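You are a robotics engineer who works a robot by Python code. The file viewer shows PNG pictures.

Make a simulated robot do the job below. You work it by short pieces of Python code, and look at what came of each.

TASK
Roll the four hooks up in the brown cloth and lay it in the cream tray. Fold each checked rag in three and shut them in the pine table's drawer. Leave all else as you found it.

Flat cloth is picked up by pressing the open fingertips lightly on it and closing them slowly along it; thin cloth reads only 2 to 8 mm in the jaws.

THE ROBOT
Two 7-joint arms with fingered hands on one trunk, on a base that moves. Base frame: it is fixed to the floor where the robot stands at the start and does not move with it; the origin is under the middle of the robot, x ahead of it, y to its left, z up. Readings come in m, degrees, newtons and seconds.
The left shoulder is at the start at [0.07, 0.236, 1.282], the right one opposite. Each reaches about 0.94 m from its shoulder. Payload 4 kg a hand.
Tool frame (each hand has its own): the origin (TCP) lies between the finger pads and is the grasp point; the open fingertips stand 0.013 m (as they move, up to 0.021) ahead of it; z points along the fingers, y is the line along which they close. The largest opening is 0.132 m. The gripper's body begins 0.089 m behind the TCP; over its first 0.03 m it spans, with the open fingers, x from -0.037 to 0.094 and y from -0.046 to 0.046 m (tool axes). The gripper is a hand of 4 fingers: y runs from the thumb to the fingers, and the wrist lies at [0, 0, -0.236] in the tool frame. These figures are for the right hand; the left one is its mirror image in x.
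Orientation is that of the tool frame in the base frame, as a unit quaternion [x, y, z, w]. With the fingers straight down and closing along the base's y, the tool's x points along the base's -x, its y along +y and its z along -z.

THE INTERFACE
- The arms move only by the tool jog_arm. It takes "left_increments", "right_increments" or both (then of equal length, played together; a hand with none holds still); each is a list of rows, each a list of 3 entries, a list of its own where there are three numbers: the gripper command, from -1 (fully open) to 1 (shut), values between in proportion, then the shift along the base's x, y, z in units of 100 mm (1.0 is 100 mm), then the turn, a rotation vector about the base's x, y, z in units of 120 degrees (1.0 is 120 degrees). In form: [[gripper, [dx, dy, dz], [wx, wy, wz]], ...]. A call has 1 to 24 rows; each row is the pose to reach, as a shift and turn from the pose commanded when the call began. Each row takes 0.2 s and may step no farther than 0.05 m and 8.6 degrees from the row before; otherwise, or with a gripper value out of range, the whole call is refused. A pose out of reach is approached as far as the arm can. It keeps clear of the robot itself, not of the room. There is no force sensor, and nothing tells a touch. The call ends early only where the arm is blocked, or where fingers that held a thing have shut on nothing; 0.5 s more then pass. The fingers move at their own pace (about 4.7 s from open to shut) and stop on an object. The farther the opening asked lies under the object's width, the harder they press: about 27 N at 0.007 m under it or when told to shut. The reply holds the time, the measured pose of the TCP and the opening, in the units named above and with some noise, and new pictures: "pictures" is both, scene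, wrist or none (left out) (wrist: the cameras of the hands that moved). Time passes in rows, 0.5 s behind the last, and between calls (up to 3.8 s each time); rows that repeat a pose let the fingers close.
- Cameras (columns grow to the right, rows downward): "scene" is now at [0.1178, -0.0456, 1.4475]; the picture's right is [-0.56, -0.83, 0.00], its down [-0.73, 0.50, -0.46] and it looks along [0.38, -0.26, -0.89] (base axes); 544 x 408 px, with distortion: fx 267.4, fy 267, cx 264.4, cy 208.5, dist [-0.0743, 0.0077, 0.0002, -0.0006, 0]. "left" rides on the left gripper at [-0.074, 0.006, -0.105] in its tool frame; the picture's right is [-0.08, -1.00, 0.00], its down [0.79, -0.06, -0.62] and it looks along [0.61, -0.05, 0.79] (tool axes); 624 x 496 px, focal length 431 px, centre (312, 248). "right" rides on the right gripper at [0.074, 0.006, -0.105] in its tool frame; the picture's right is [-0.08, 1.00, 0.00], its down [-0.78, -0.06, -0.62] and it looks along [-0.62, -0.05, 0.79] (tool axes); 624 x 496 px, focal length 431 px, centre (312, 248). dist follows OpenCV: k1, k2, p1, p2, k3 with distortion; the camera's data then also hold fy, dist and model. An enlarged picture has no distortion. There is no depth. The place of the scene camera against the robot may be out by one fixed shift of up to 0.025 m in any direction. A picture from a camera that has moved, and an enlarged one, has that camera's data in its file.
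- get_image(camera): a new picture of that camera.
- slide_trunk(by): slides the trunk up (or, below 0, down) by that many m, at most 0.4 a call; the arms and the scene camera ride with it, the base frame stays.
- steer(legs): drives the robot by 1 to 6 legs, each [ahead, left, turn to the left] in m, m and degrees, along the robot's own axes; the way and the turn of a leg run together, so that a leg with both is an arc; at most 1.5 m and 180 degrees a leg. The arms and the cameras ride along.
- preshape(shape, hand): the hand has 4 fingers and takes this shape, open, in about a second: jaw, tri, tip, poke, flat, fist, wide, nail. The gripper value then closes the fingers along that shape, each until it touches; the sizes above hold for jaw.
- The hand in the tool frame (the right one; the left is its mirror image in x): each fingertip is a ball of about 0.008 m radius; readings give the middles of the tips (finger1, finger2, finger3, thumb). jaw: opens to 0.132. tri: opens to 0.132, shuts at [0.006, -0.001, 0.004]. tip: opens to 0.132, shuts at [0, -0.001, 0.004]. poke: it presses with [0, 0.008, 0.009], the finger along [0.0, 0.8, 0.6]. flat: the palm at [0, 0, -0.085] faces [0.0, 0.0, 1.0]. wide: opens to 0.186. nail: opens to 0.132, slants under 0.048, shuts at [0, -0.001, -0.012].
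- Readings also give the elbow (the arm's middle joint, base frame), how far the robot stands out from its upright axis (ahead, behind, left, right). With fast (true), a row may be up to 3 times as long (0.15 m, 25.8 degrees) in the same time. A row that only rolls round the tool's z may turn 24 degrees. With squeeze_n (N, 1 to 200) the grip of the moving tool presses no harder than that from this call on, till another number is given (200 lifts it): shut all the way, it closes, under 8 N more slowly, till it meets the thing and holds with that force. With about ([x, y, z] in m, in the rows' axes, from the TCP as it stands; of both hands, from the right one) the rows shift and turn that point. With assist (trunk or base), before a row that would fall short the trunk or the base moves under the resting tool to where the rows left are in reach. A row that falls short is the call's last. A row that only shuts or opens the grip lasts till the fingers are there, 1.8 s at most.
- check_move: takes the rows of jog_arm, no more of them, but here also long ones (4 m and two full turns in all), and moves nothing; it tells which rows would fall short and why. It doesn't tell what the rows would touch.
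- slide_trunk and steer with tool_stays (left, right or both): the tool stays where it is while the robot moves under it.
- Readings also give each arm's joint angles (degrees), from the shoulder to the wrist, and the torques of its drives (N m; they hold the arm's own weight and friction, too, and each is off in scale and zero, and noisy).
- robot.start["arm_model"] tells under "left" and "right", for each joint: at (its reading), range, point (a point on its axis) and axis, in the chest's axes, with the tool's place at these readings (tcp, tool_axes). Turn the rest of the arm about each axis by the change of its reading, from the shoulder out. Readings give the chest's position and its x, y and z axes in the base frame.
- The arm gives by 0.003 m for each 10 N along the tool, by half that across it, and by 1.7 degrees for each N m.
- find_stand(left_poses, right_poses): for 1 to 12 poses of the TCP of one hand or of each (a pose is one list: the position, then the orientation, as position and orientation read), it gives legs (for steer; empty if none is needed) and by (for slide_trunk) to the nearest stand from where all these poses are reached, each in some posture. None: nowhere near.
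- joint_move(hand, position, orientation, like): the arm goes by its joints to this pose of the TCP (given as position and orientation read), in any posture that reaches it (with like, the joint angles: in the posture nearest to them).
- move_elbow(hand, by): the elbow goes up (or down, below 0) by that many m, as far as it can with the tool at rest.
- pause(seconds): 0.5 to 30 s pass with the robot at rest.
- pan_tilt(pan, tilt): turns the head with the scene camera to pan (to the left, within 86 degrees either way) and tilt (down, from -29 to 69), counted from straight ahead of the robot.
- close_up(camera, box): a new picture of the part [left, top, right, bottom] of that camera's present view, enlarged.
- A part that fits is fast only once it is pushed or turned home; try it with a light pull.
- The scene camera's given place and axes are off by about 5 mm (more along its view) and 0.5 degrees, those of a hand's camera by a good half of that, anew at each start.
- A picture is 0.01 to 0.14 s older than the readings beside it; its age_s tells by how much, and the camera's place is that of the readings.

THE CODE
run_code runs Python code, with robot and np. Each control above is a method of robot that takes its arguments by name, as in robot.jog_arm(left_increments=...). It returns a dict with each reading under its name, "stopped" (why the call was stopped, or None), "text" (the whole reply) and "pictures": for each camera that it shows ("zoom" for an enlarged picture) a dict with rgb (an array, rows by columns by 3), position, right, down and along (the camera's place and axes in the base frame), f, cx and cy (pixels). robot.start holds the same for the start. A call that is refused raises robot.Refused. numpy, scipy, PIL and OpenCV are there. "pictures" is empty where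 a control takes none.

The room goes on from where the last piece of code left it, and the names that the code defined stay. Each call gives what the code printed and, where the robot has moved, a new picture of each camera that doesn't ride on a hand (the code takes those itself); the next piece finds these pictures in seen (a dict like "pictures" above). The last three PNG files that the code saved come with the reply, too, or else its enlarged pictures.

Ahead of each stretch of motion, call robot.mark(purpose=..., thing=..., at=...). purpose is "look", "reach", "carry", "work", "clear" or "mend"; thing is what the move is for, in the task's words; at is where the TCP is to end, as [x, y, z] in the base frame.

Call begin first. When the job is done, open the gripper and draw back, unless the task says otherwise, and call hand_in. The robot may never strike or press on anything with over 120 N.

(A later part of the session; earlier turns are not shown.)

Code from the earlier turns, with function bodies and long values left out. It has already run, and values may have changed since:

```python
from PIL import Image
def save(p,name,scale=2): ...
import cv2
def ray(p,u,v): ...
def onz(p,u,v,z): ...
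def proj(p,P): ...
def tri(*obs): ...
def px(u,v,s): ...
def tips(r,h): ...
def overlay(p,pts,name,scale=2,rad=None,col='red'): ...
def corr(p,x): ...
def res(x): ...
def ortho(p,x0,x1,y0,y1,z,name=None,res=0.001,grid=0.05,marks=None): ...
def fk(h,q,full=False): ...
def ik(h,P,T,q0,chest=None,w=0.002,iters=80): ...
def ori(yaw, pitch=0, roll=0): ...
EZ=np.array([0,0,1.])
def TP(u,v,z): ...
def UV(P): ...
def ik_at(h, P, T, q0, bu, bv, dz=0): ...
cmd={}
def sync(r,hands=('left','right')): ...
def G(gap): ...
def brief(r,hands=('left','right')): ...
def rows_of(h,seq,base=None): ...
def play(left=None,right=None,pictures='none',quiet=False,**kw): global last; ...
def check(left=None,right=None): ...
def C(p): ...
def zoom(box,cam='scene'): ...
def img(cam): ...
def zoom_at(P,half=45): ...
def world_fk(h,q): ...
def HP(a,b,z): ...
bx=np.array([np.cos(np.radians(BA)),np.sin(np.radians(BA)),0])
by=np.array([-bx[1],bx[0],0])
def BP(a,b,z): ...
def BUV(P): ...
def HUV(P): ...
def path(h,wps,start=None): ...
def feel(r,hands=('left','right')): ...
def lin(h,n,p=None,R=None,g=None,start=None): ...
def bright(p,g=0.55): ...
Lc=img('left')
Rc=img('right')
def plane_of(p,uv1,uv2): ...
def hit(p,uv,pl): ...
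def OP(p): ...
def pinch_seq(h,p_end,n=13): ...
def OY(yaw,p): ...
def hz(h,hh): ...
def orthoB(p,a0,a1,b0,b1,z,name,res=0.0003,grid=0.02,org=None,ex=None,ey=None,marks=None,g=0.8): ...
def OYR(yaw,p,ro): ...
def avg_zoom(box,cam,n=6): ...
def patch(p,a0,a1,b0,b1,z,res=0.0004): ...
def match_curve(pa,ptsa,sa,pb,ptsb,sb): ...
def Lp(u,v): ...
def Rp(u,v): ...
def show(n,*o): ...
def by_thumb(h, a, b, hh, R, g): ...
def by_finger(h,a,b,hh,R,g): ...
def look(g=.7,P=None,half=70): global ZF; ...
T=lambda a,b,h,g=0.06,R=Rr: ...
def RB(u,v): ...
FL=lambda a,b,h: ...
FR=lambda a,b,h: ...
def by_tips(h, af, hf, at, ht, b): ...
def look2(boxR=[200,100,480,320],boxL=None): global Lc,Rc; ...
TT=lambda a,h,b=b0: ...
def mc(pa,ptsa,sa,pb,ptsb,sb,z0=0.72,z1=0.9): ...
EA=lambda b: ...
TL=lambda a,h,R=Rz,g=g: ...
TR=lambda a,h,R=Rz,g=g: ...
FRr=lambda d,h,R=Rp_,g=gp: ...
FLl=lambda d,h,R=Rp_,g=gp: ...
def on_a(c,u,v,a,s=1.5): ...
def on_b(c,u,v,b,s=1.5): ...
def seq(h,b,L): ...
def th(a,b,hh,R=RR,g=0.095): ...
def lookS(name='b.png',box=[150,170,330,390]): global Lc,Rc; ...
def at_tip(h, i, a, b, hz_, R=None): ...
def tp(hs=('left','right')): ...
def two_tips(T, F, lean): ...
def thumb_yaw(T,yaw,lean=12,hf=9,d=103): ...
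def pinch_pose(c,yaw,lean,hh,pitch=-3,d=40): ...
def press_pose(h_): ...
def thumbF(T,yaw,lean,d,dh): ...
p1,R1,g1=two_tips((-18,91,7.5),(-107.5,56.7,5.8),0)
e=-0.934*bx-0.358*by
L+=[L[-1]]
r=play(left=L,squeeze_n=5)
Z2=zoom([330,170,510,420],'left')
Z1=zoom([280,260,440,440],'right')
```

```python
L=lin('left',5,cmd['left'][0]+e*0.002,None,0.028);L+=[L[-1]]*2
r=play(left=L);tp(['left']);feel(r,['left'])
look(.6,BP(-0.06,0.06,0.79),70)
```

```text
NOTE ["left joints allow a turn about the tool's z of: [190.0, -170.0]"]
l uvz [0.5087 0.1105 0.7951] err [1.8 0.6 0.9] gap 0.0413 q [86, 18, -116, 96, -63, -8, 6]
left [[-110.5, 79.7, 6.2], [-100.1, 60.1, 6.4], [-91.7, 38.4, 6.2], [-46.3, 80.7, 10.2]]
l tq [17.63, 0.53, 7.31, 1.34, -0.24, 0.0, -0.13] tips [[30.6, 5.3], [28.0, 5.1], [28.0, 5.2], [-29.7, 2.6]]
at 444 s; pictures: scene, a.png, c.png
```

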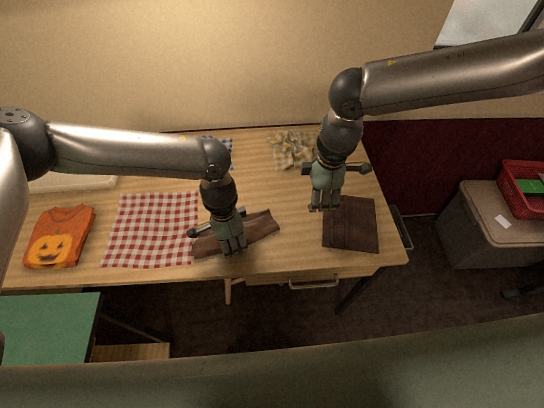

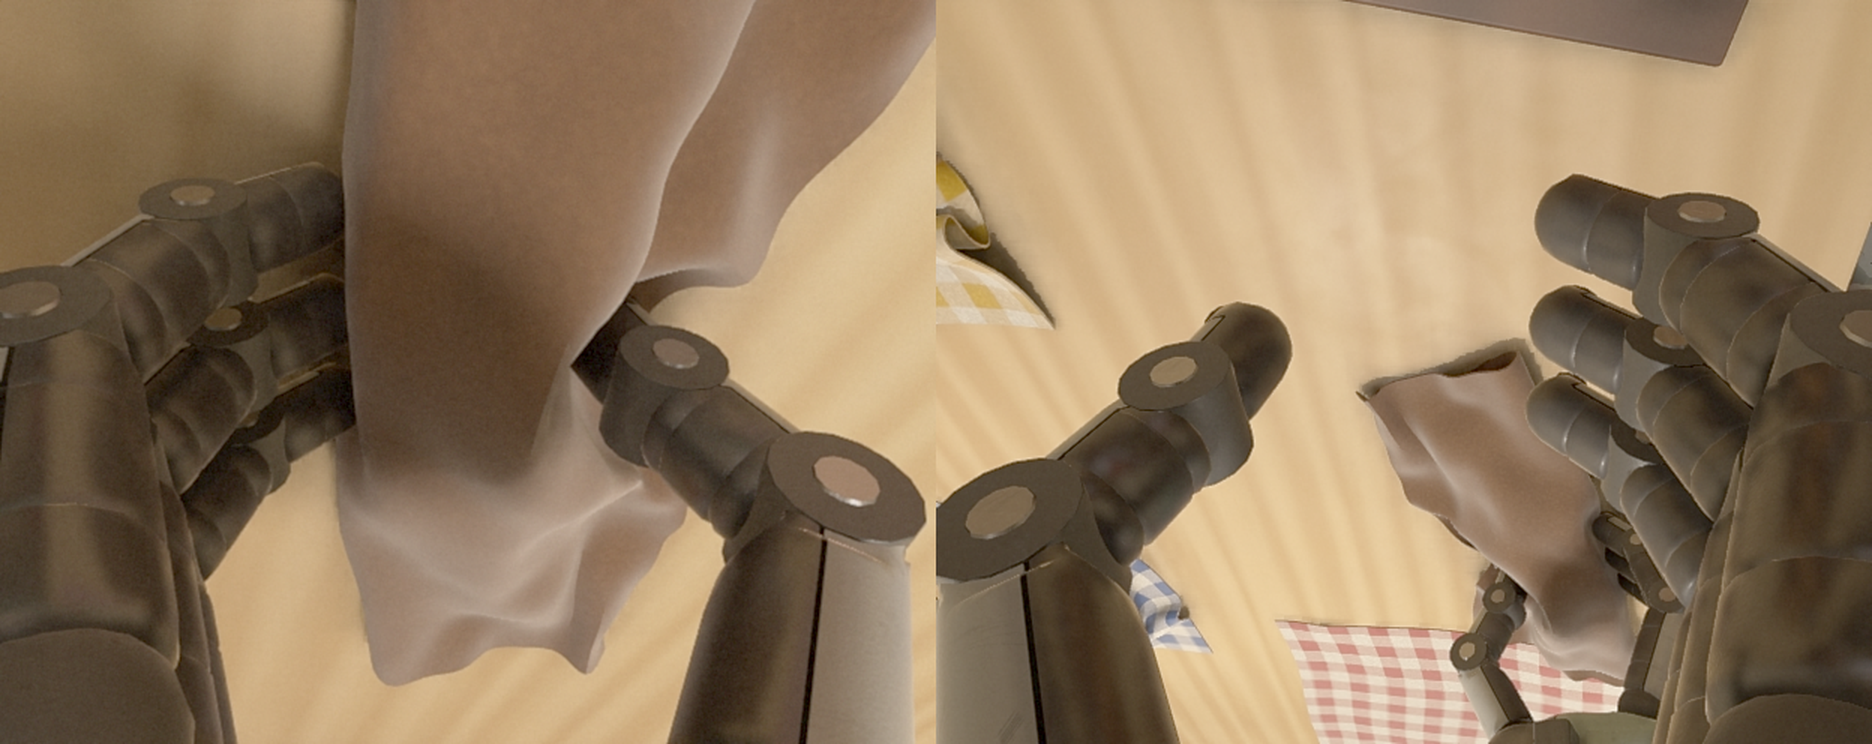

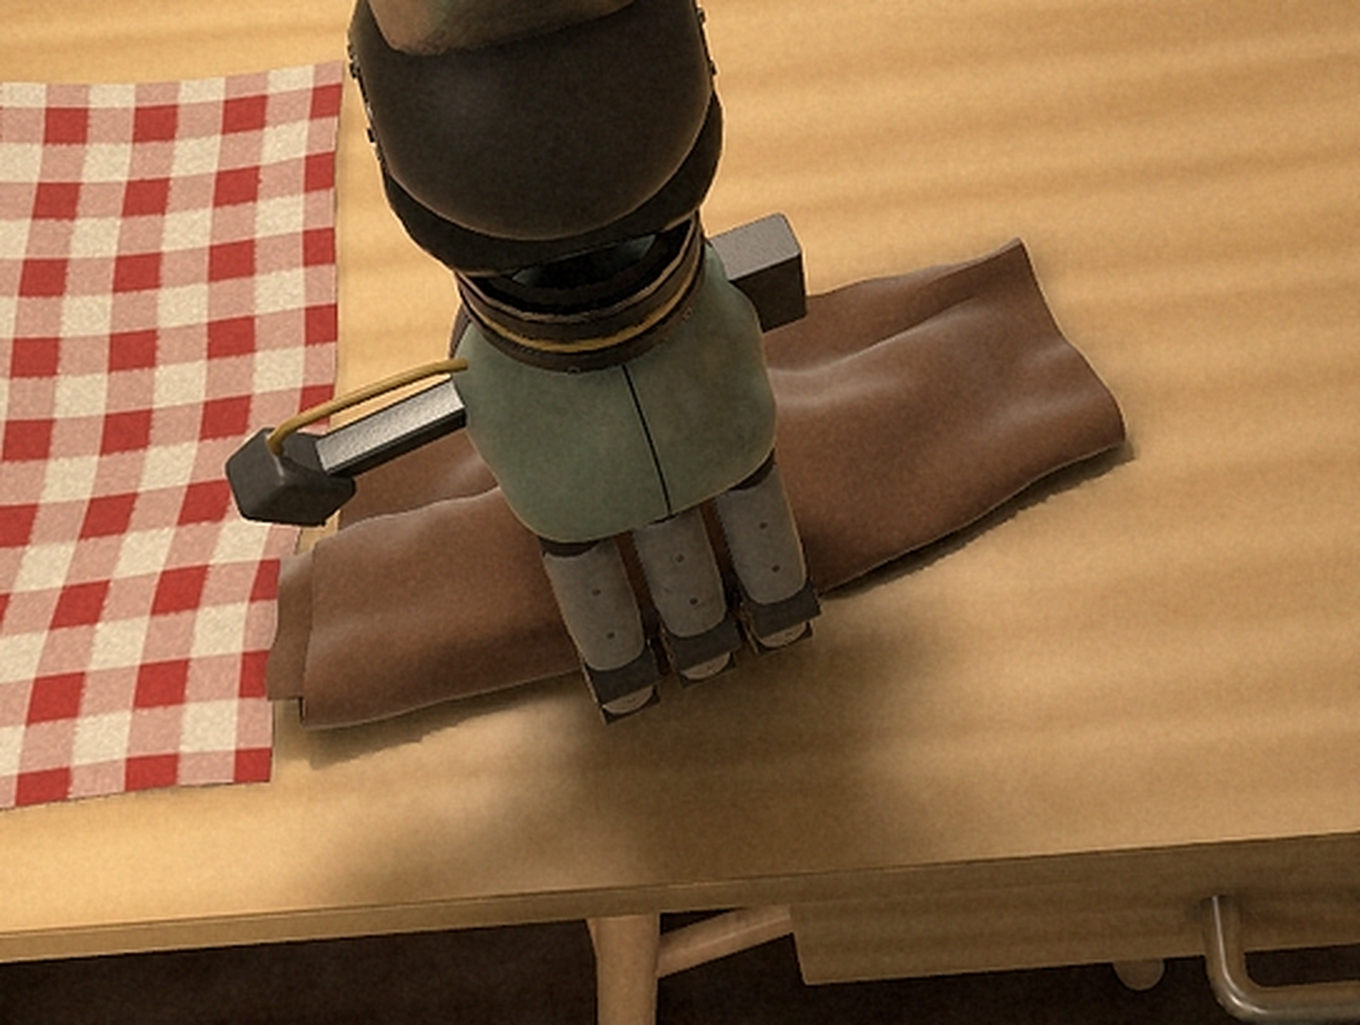

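```python
robot.mark(purpose='carry',thing='brown cloth roll',at=TP(0.85,0.625,0.797).tolist())
p0=cmd['left'][0].copy()
L=path('left',[(1,None,None,0.015),(3,p0+0.008*EZ,None,None),(3,p0+0.026*EZ,None,None)])
r=play(left=L);tp(['left']);feel(r,['left'])
look(.6,BP(-0.06,0.06,0.80),70)
```

```text
NOTE ["left joints allow a turn about the tool's z of: [190.0, -170.0]"]
l uvz [0.5076 0.1101 0.8194] err [ 0.6  0.3 -0.8] gap 0.03 q [88, 19, -114, 98, -66, -7, 8]
left [[-103.3, 83.1, 30.4], [-95.5, 61.3, 31.4], [-86.9, 40.8, 31.4], [-55.9, 77.6, 34.5]]
l tq [18.7, 0.59, 8.19, 0.72, -0.3, -0.08, -0.15] tips [[21.4, 5.6], [22.0, 4.6], [21.4, 4.6], [-20.9, 2.3]]
at 447 s; pictures: scene, a.png, c.png
```

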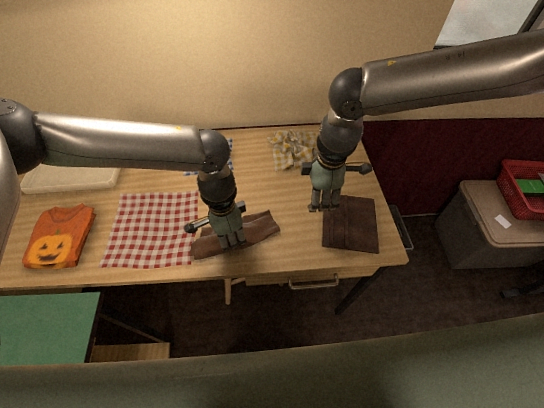

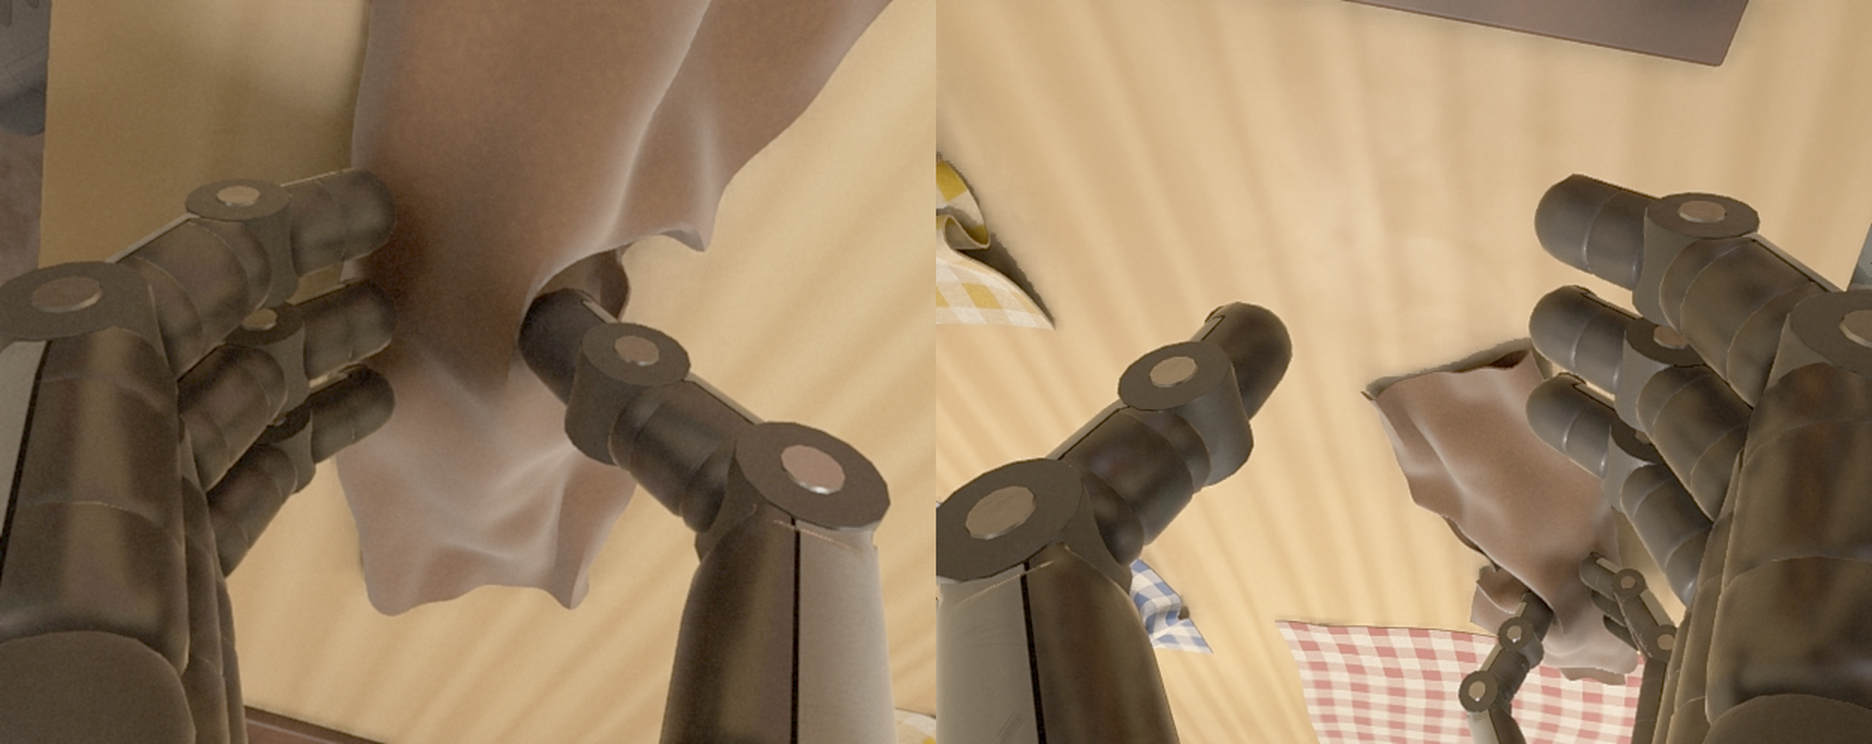

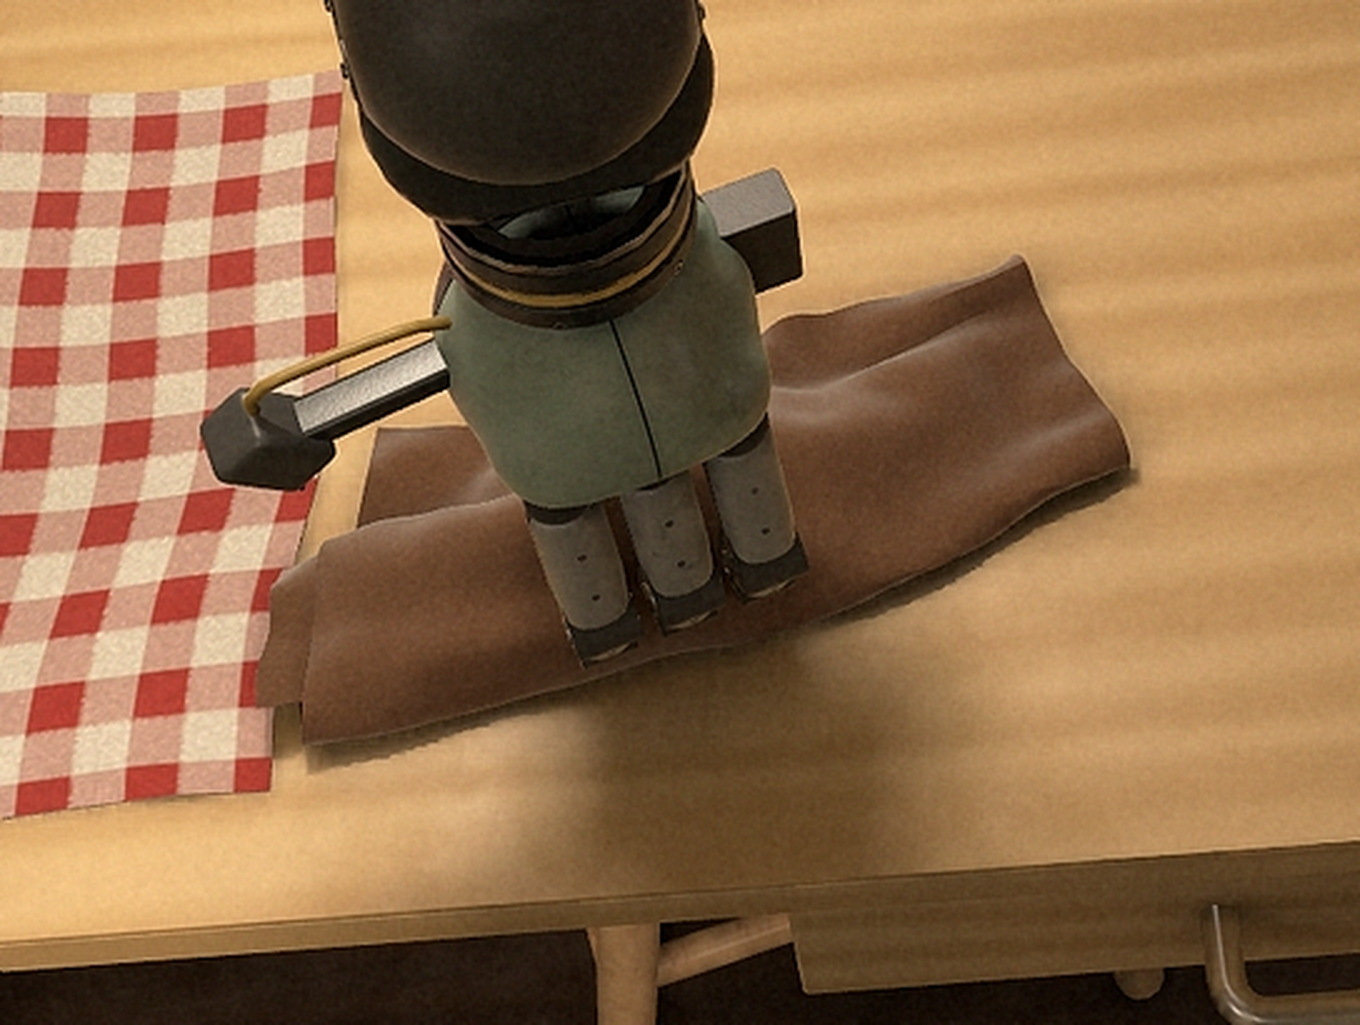

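```python
robot.mark(purpose='mend',thing='brown cloth roll',at=BP(-0.074,0.075,0.791).tolist())
p1,R1,g1=two_tips((-32,92,30),(-110,63,31),0);print(g1)
L=path('left',[(9,p1,R1,g1)]);L+=[L[-1]]
r=play(left=L,squeeze_n=10);tp(['left'])
look(.6,BP(-0.06,0.06,0.80),70)
orthoB(Lc,-0.16,0.05,-0.10,0.22,0.795,'b.png',res=0.00025,g=.7)
```

```text
0.06522259308625275
NOTE ["left joints allow a turn about the tool's z of: [190.0, -170.0]"]
l uvz [0.511  0.1186 0.8173] err [ 0.7  0.9 -0.8] gap 0.0635 q [88, 20, -114, 97, -65, -4, 4]
left [[-117.7, 85.8, 28.7], [-109.5, 64.0, 29.6], [-101.6, 41.8, 29.8], [-33.5, 91.6, 29.4]]
at 449 s; pictures: scene, a.png, c.png, b.png
```

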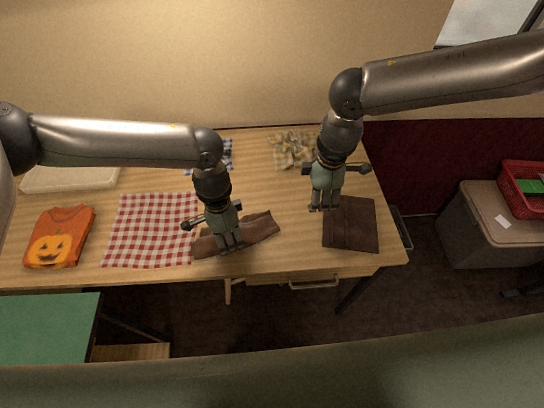

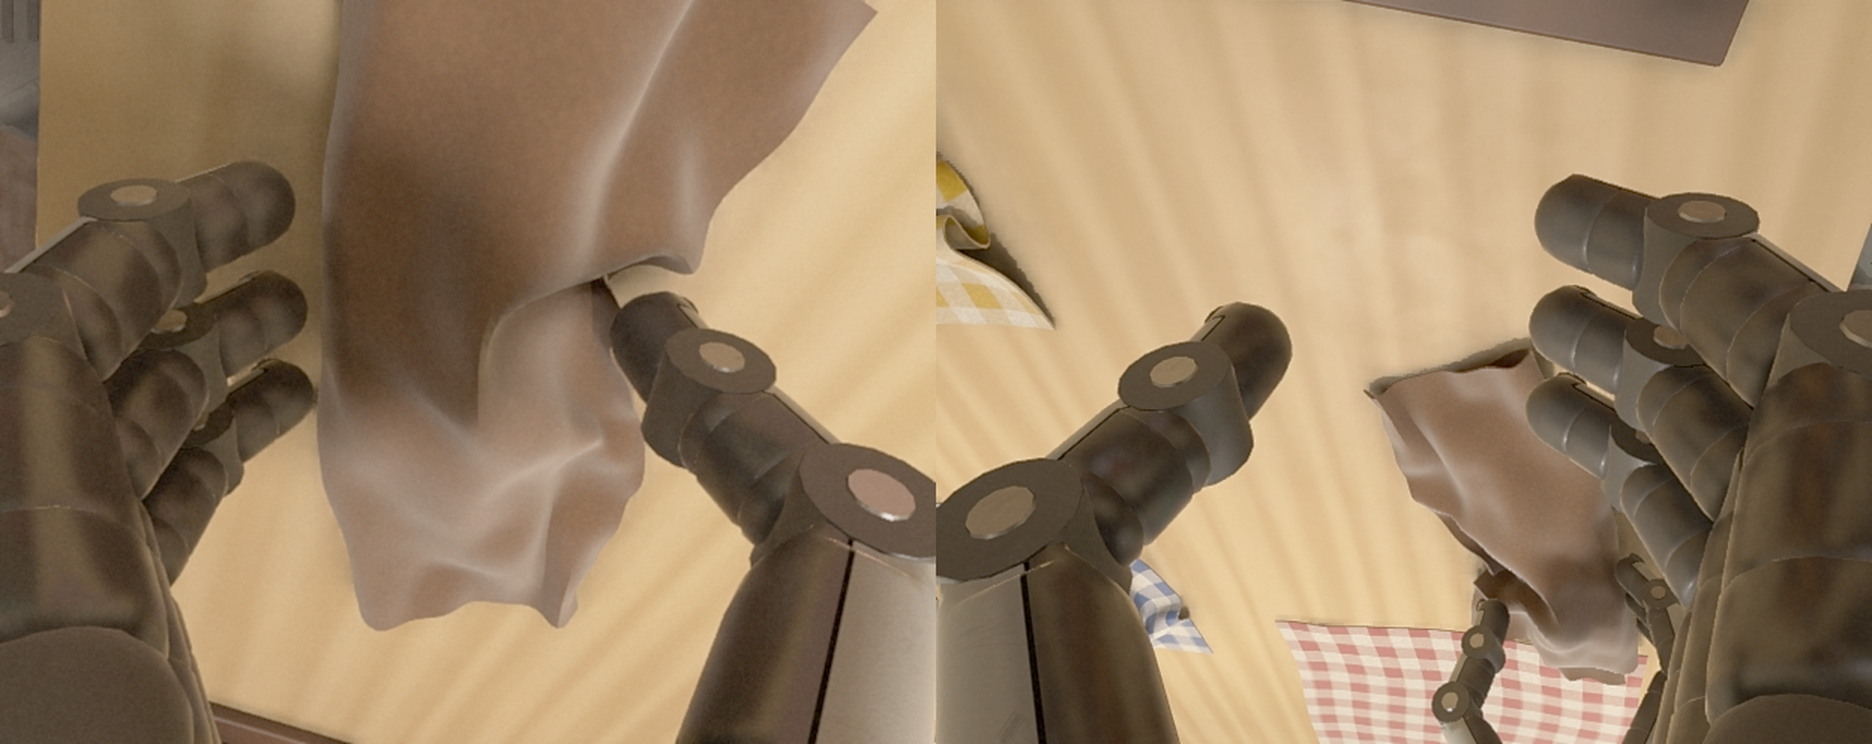

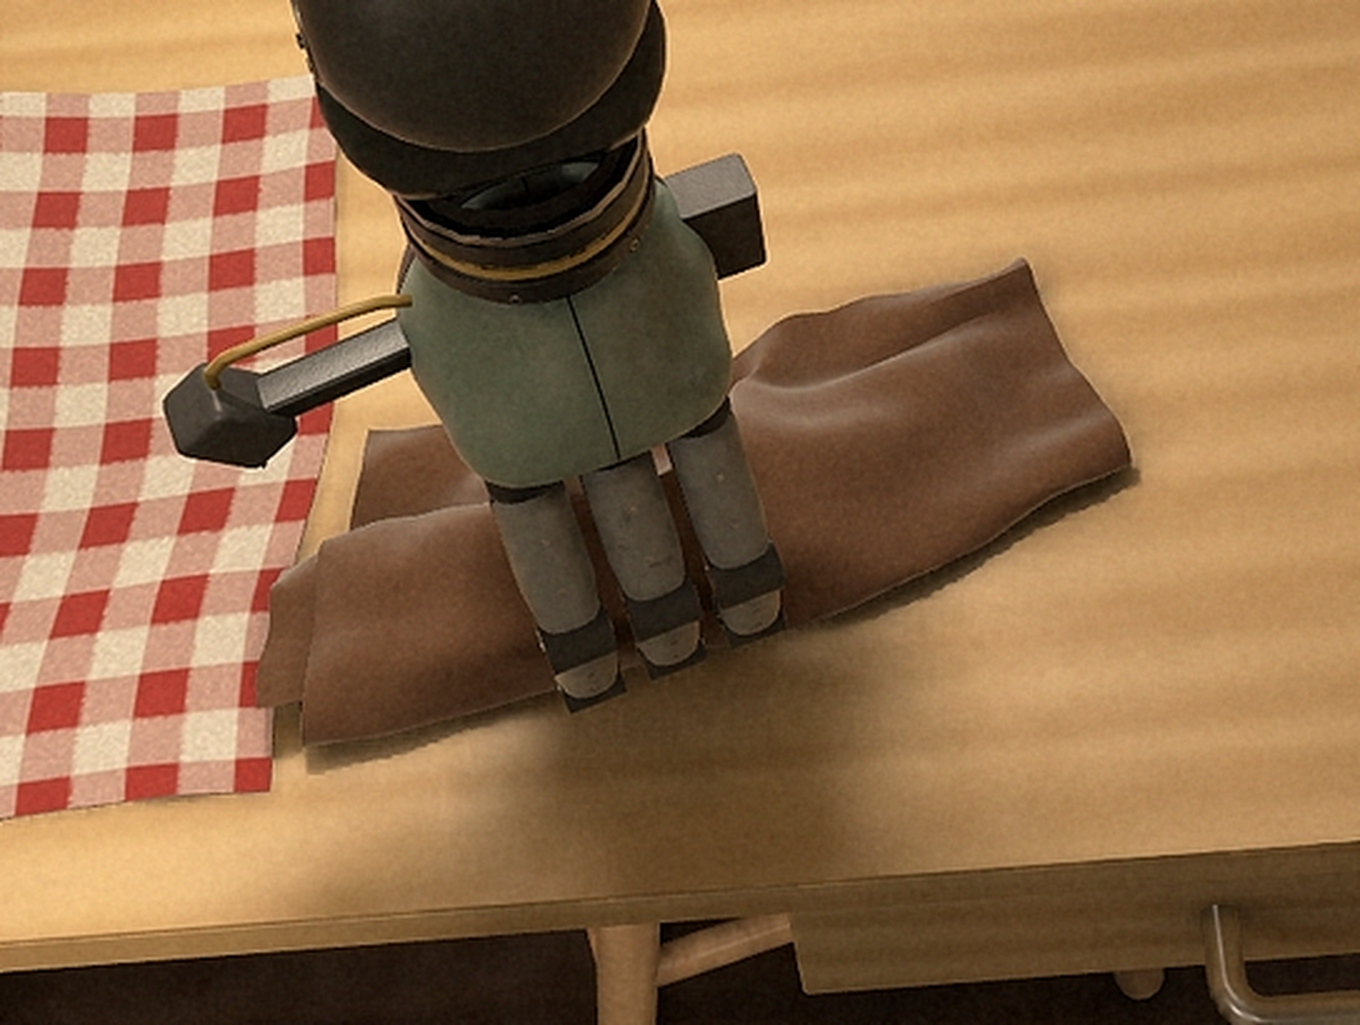

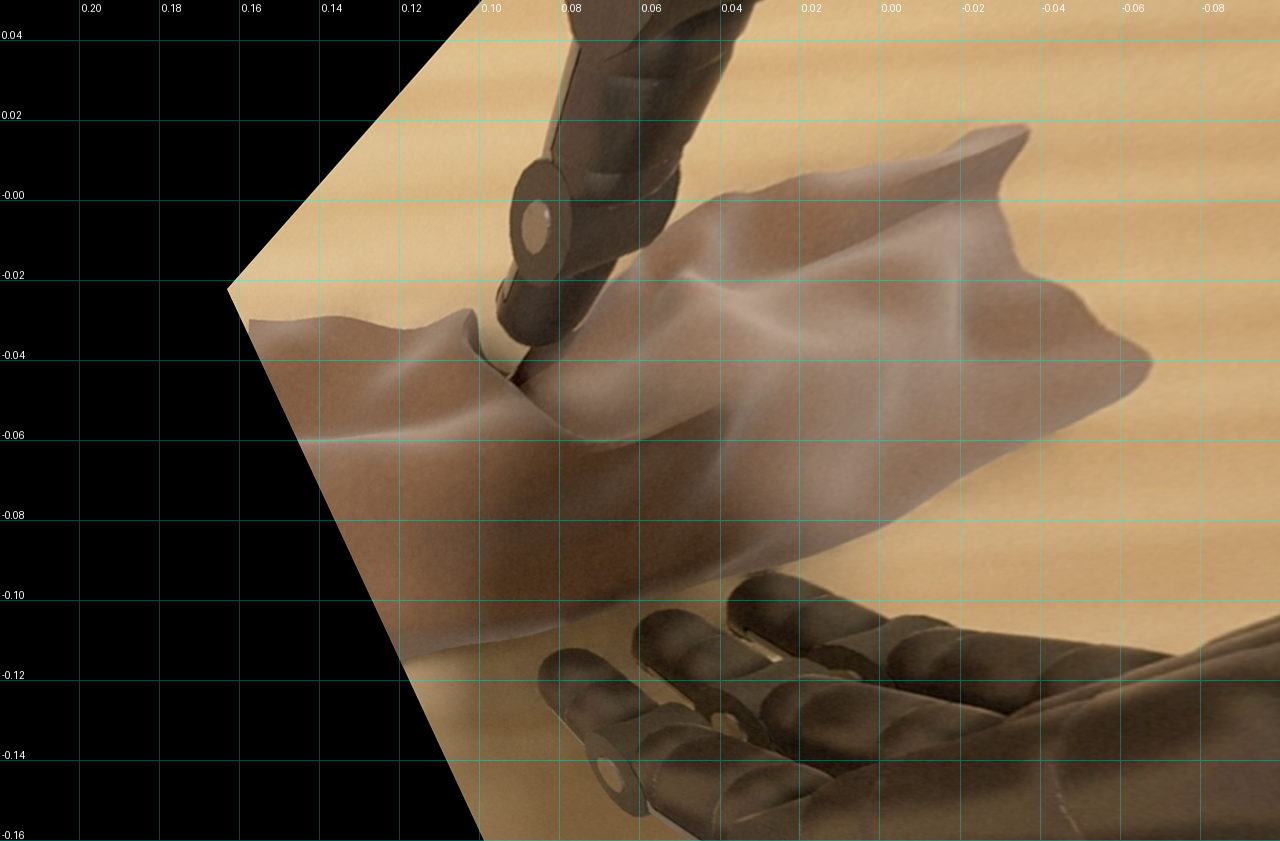

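```python
Z2=zoom([270,120,510,330],'left');Z1=zoom([320,320,480,460],'right')
Image.fromarray(cv2.resize(bright(Z2,.6)['rgb'],None,fx=2,fy=2,interpolation=cv2.INTER_CUBIC)).save('a.png')
Image.fromarray(cv2.resize(bright(Z1,.7)['rgb'],None,fx=2,fy=2,interpolation=cv2.INTER_CUBIC)).save('b.png')
```

```text
at 449 s; pictures: a.png, b.png
```

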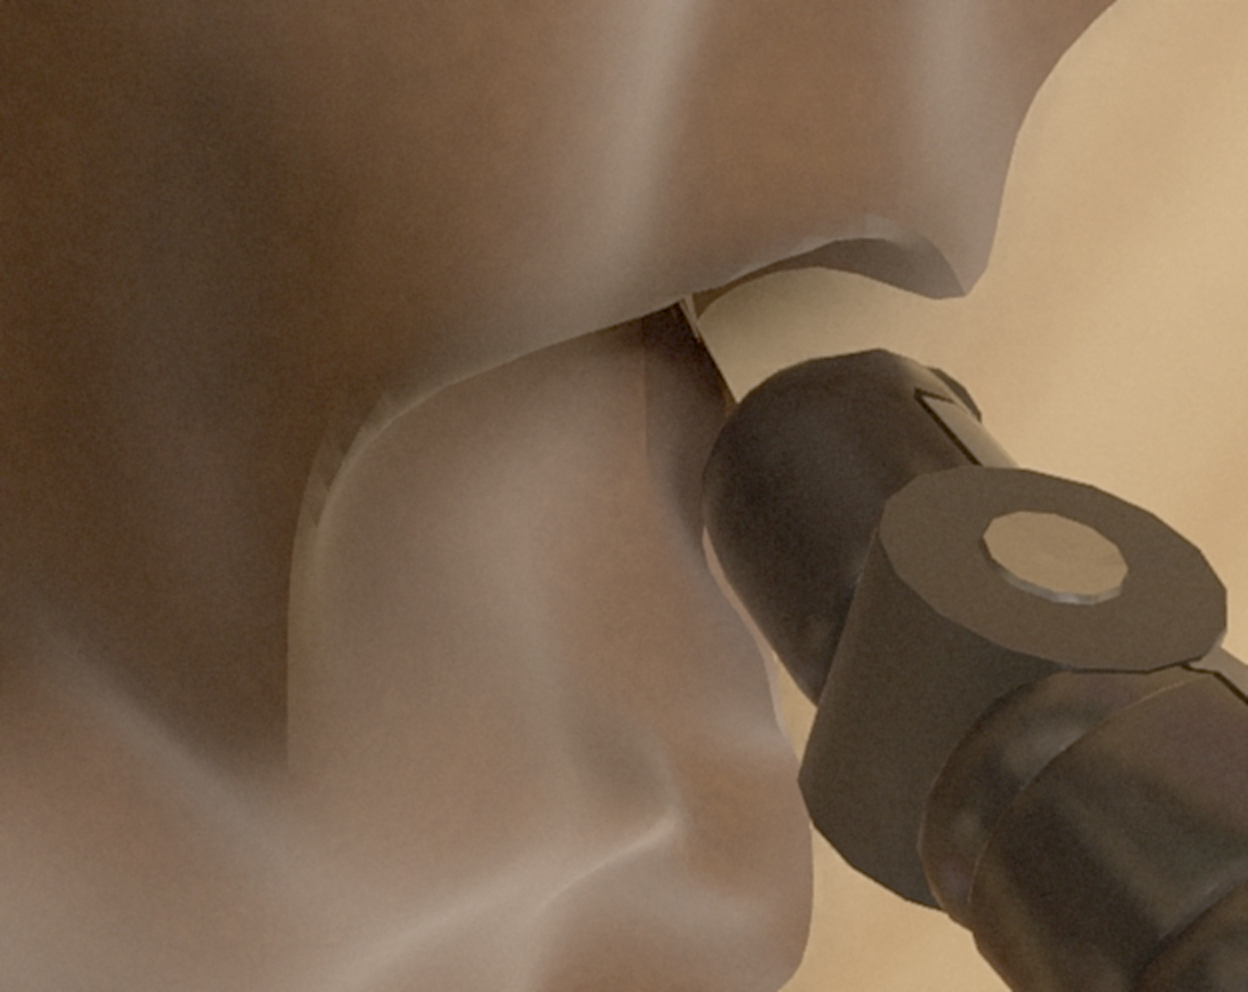

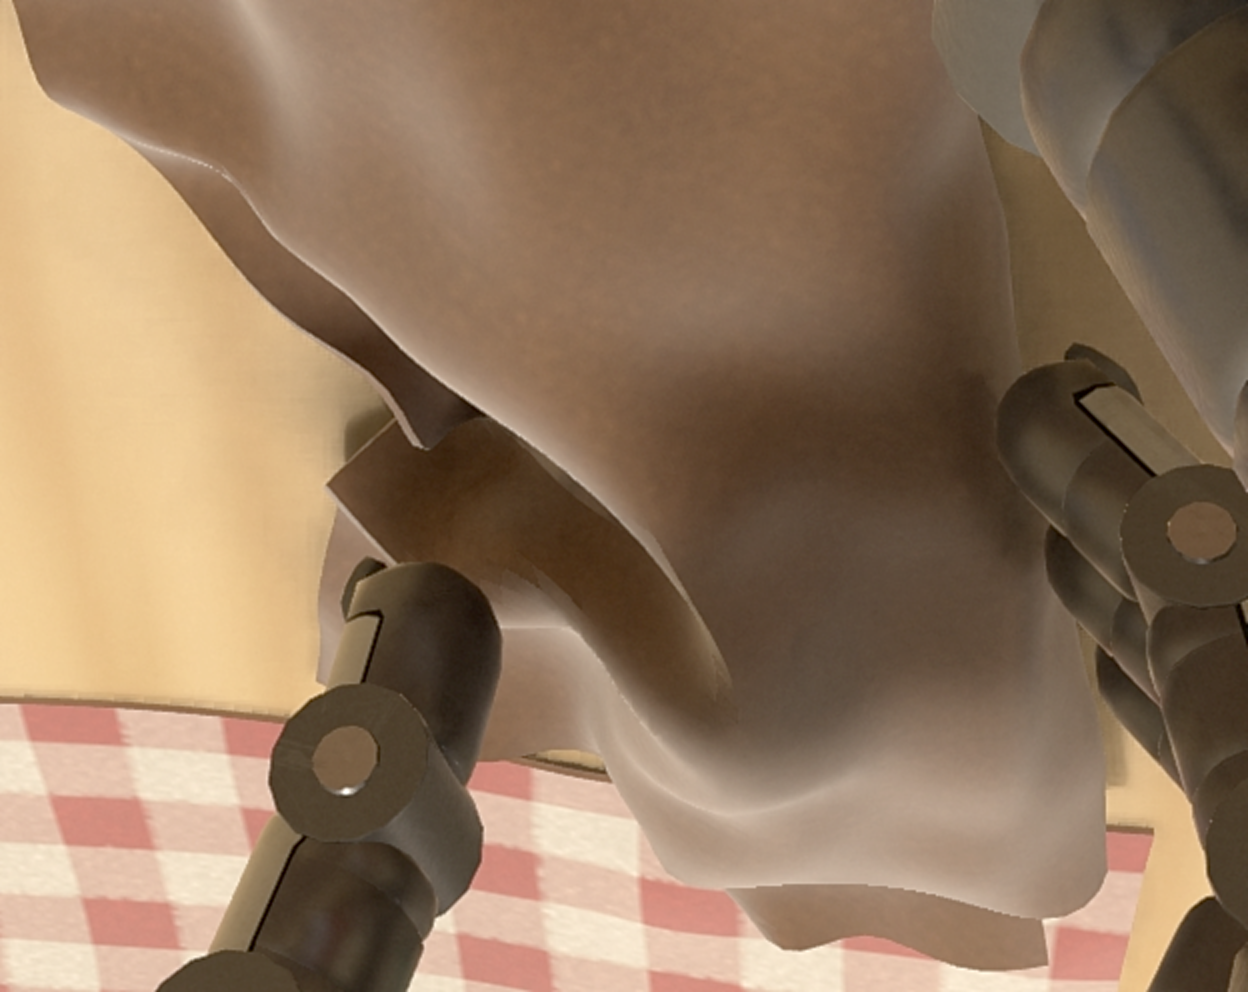

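```python
F=(-91,55)
w=[two_tips((-42,73,24),F+(33,),0),two_tips((-43,73,4.3),F+(18,),0),two_tips((-19,82,4.3),F+(18,),0),two_tips((-19,82,20),(-97,52,32),0)]
print([round(x[2],3) for x in w])
L=path('left',[(6,)+w[0],(4,)+w[1],(1,None,None,None)])
L+=lin('left',7,*w[2],start=L[-1]);L+=[L[-1]]
r=play(left=L);tp(['left'])
look(.6,BP(-0.06,0.06,0.80),70)
```

```text
[np.float64(0.035), np.float64(0.035), np.float64(0.06), np.float64(0.066)]
NOTE ["left joints allow a turn about the tool's z of: [180.0, -180.0]"]
l uvz [0.5272 0.1087 0.7996] err [0.4 0.2 0.6] gap 0.0605 q [85, 17, -114, 82, -65, 9, -6]
left [[-101.5, 76.2, 17.6], [-92.5, 54.7, 18.8], [-84.3, 33.3, 19.0], [-20.4, 82.0, 6.4]]
at 454 s; pictures: scene, a.png, c.png
```

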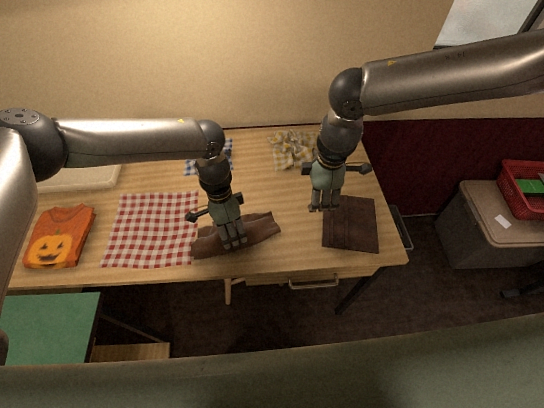

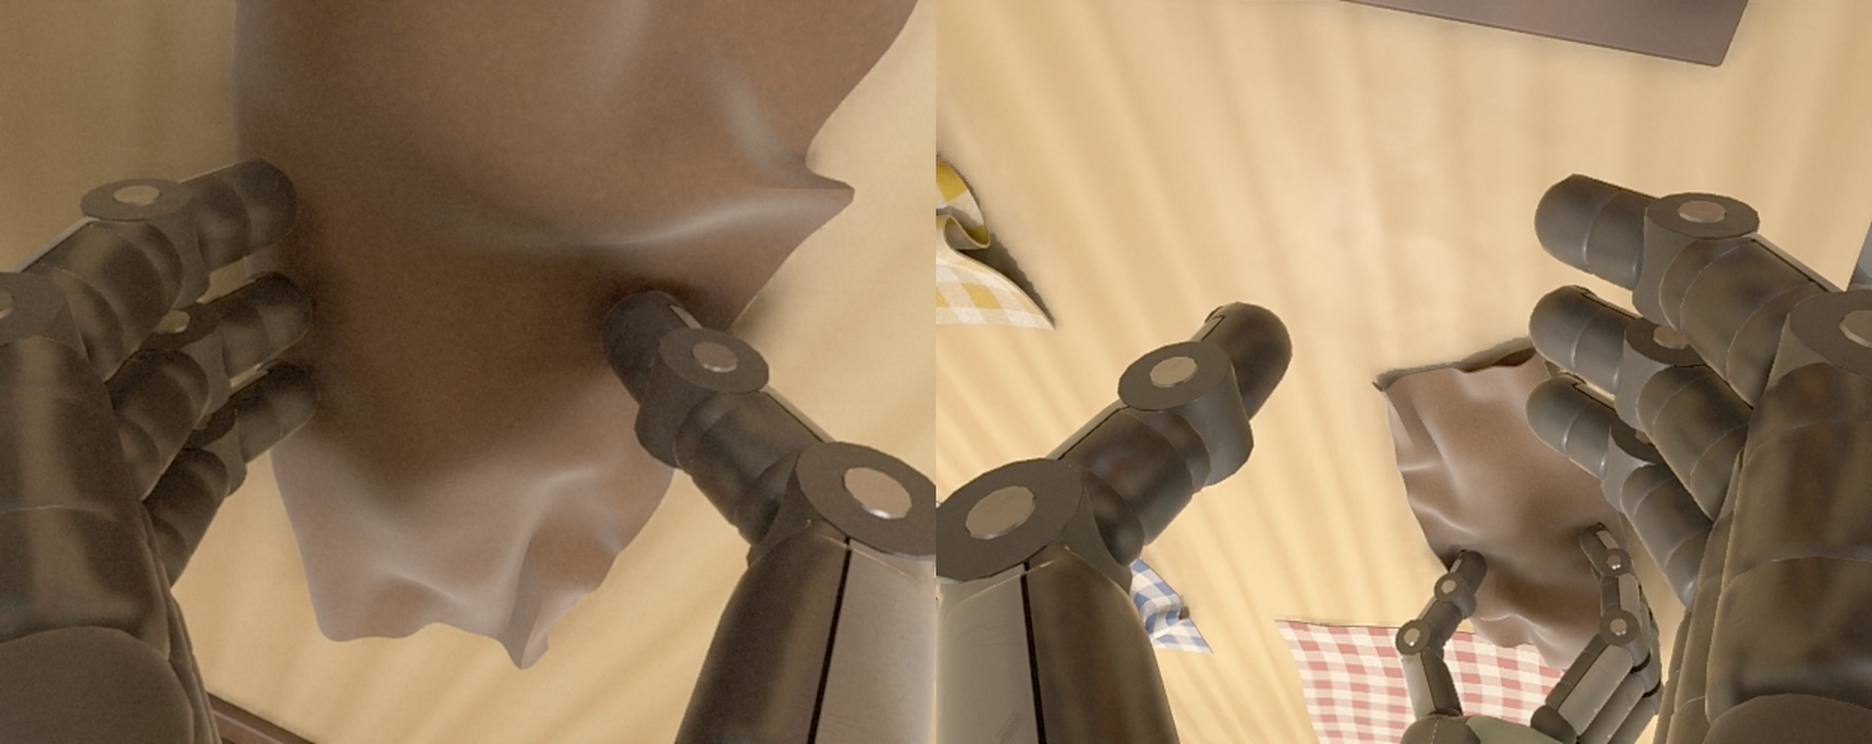

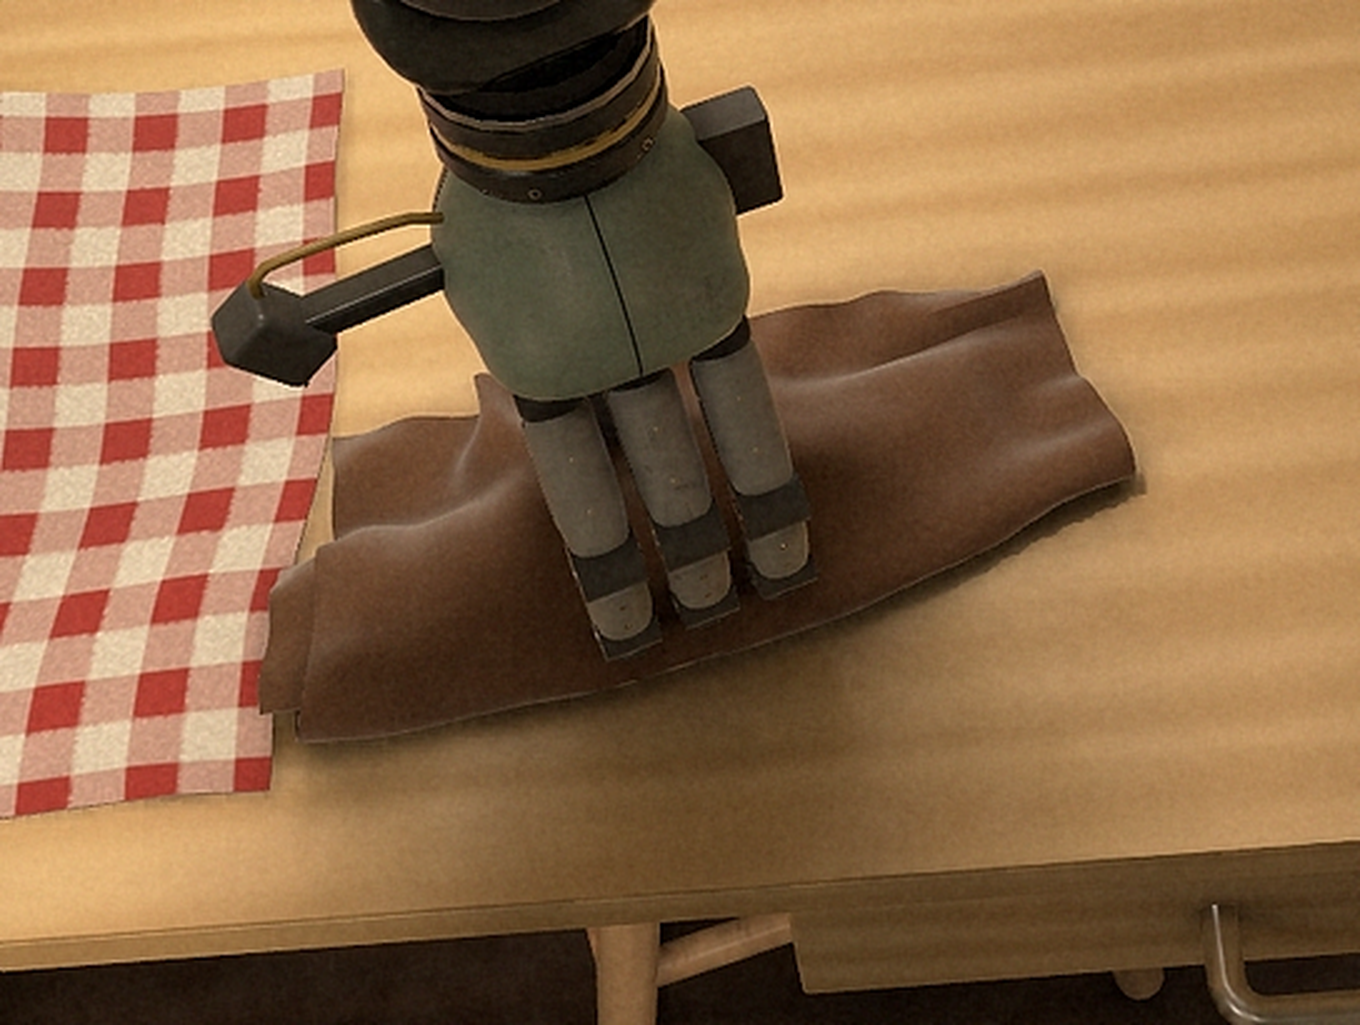

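```python
import inspect
look(.7,BP(-0.06,0.06,0.79),70); tp()
s=robot.get_image(camera='scene'); S=C(s['pictures']['scene']); 
from PIL import Image
Image.fromarray(bright(S,.8)['rgb']).resize((1088,816)).save('b.png')
```

```text
left [[-101.5, 76.2, 17.6], [-92.5, 54.7, 18.8], [-84.3, 33.3, 19.0], [-20.4, 82.0, 6.4]]
right [[-51.0, -193.8, 127.8], [-50.9, -170.8, 128.5], [-51.7, -147.8, 128.0], [13.3, -169.5, 137.8]]
at 454 s; pictures: a.png, c.png, b.png
```

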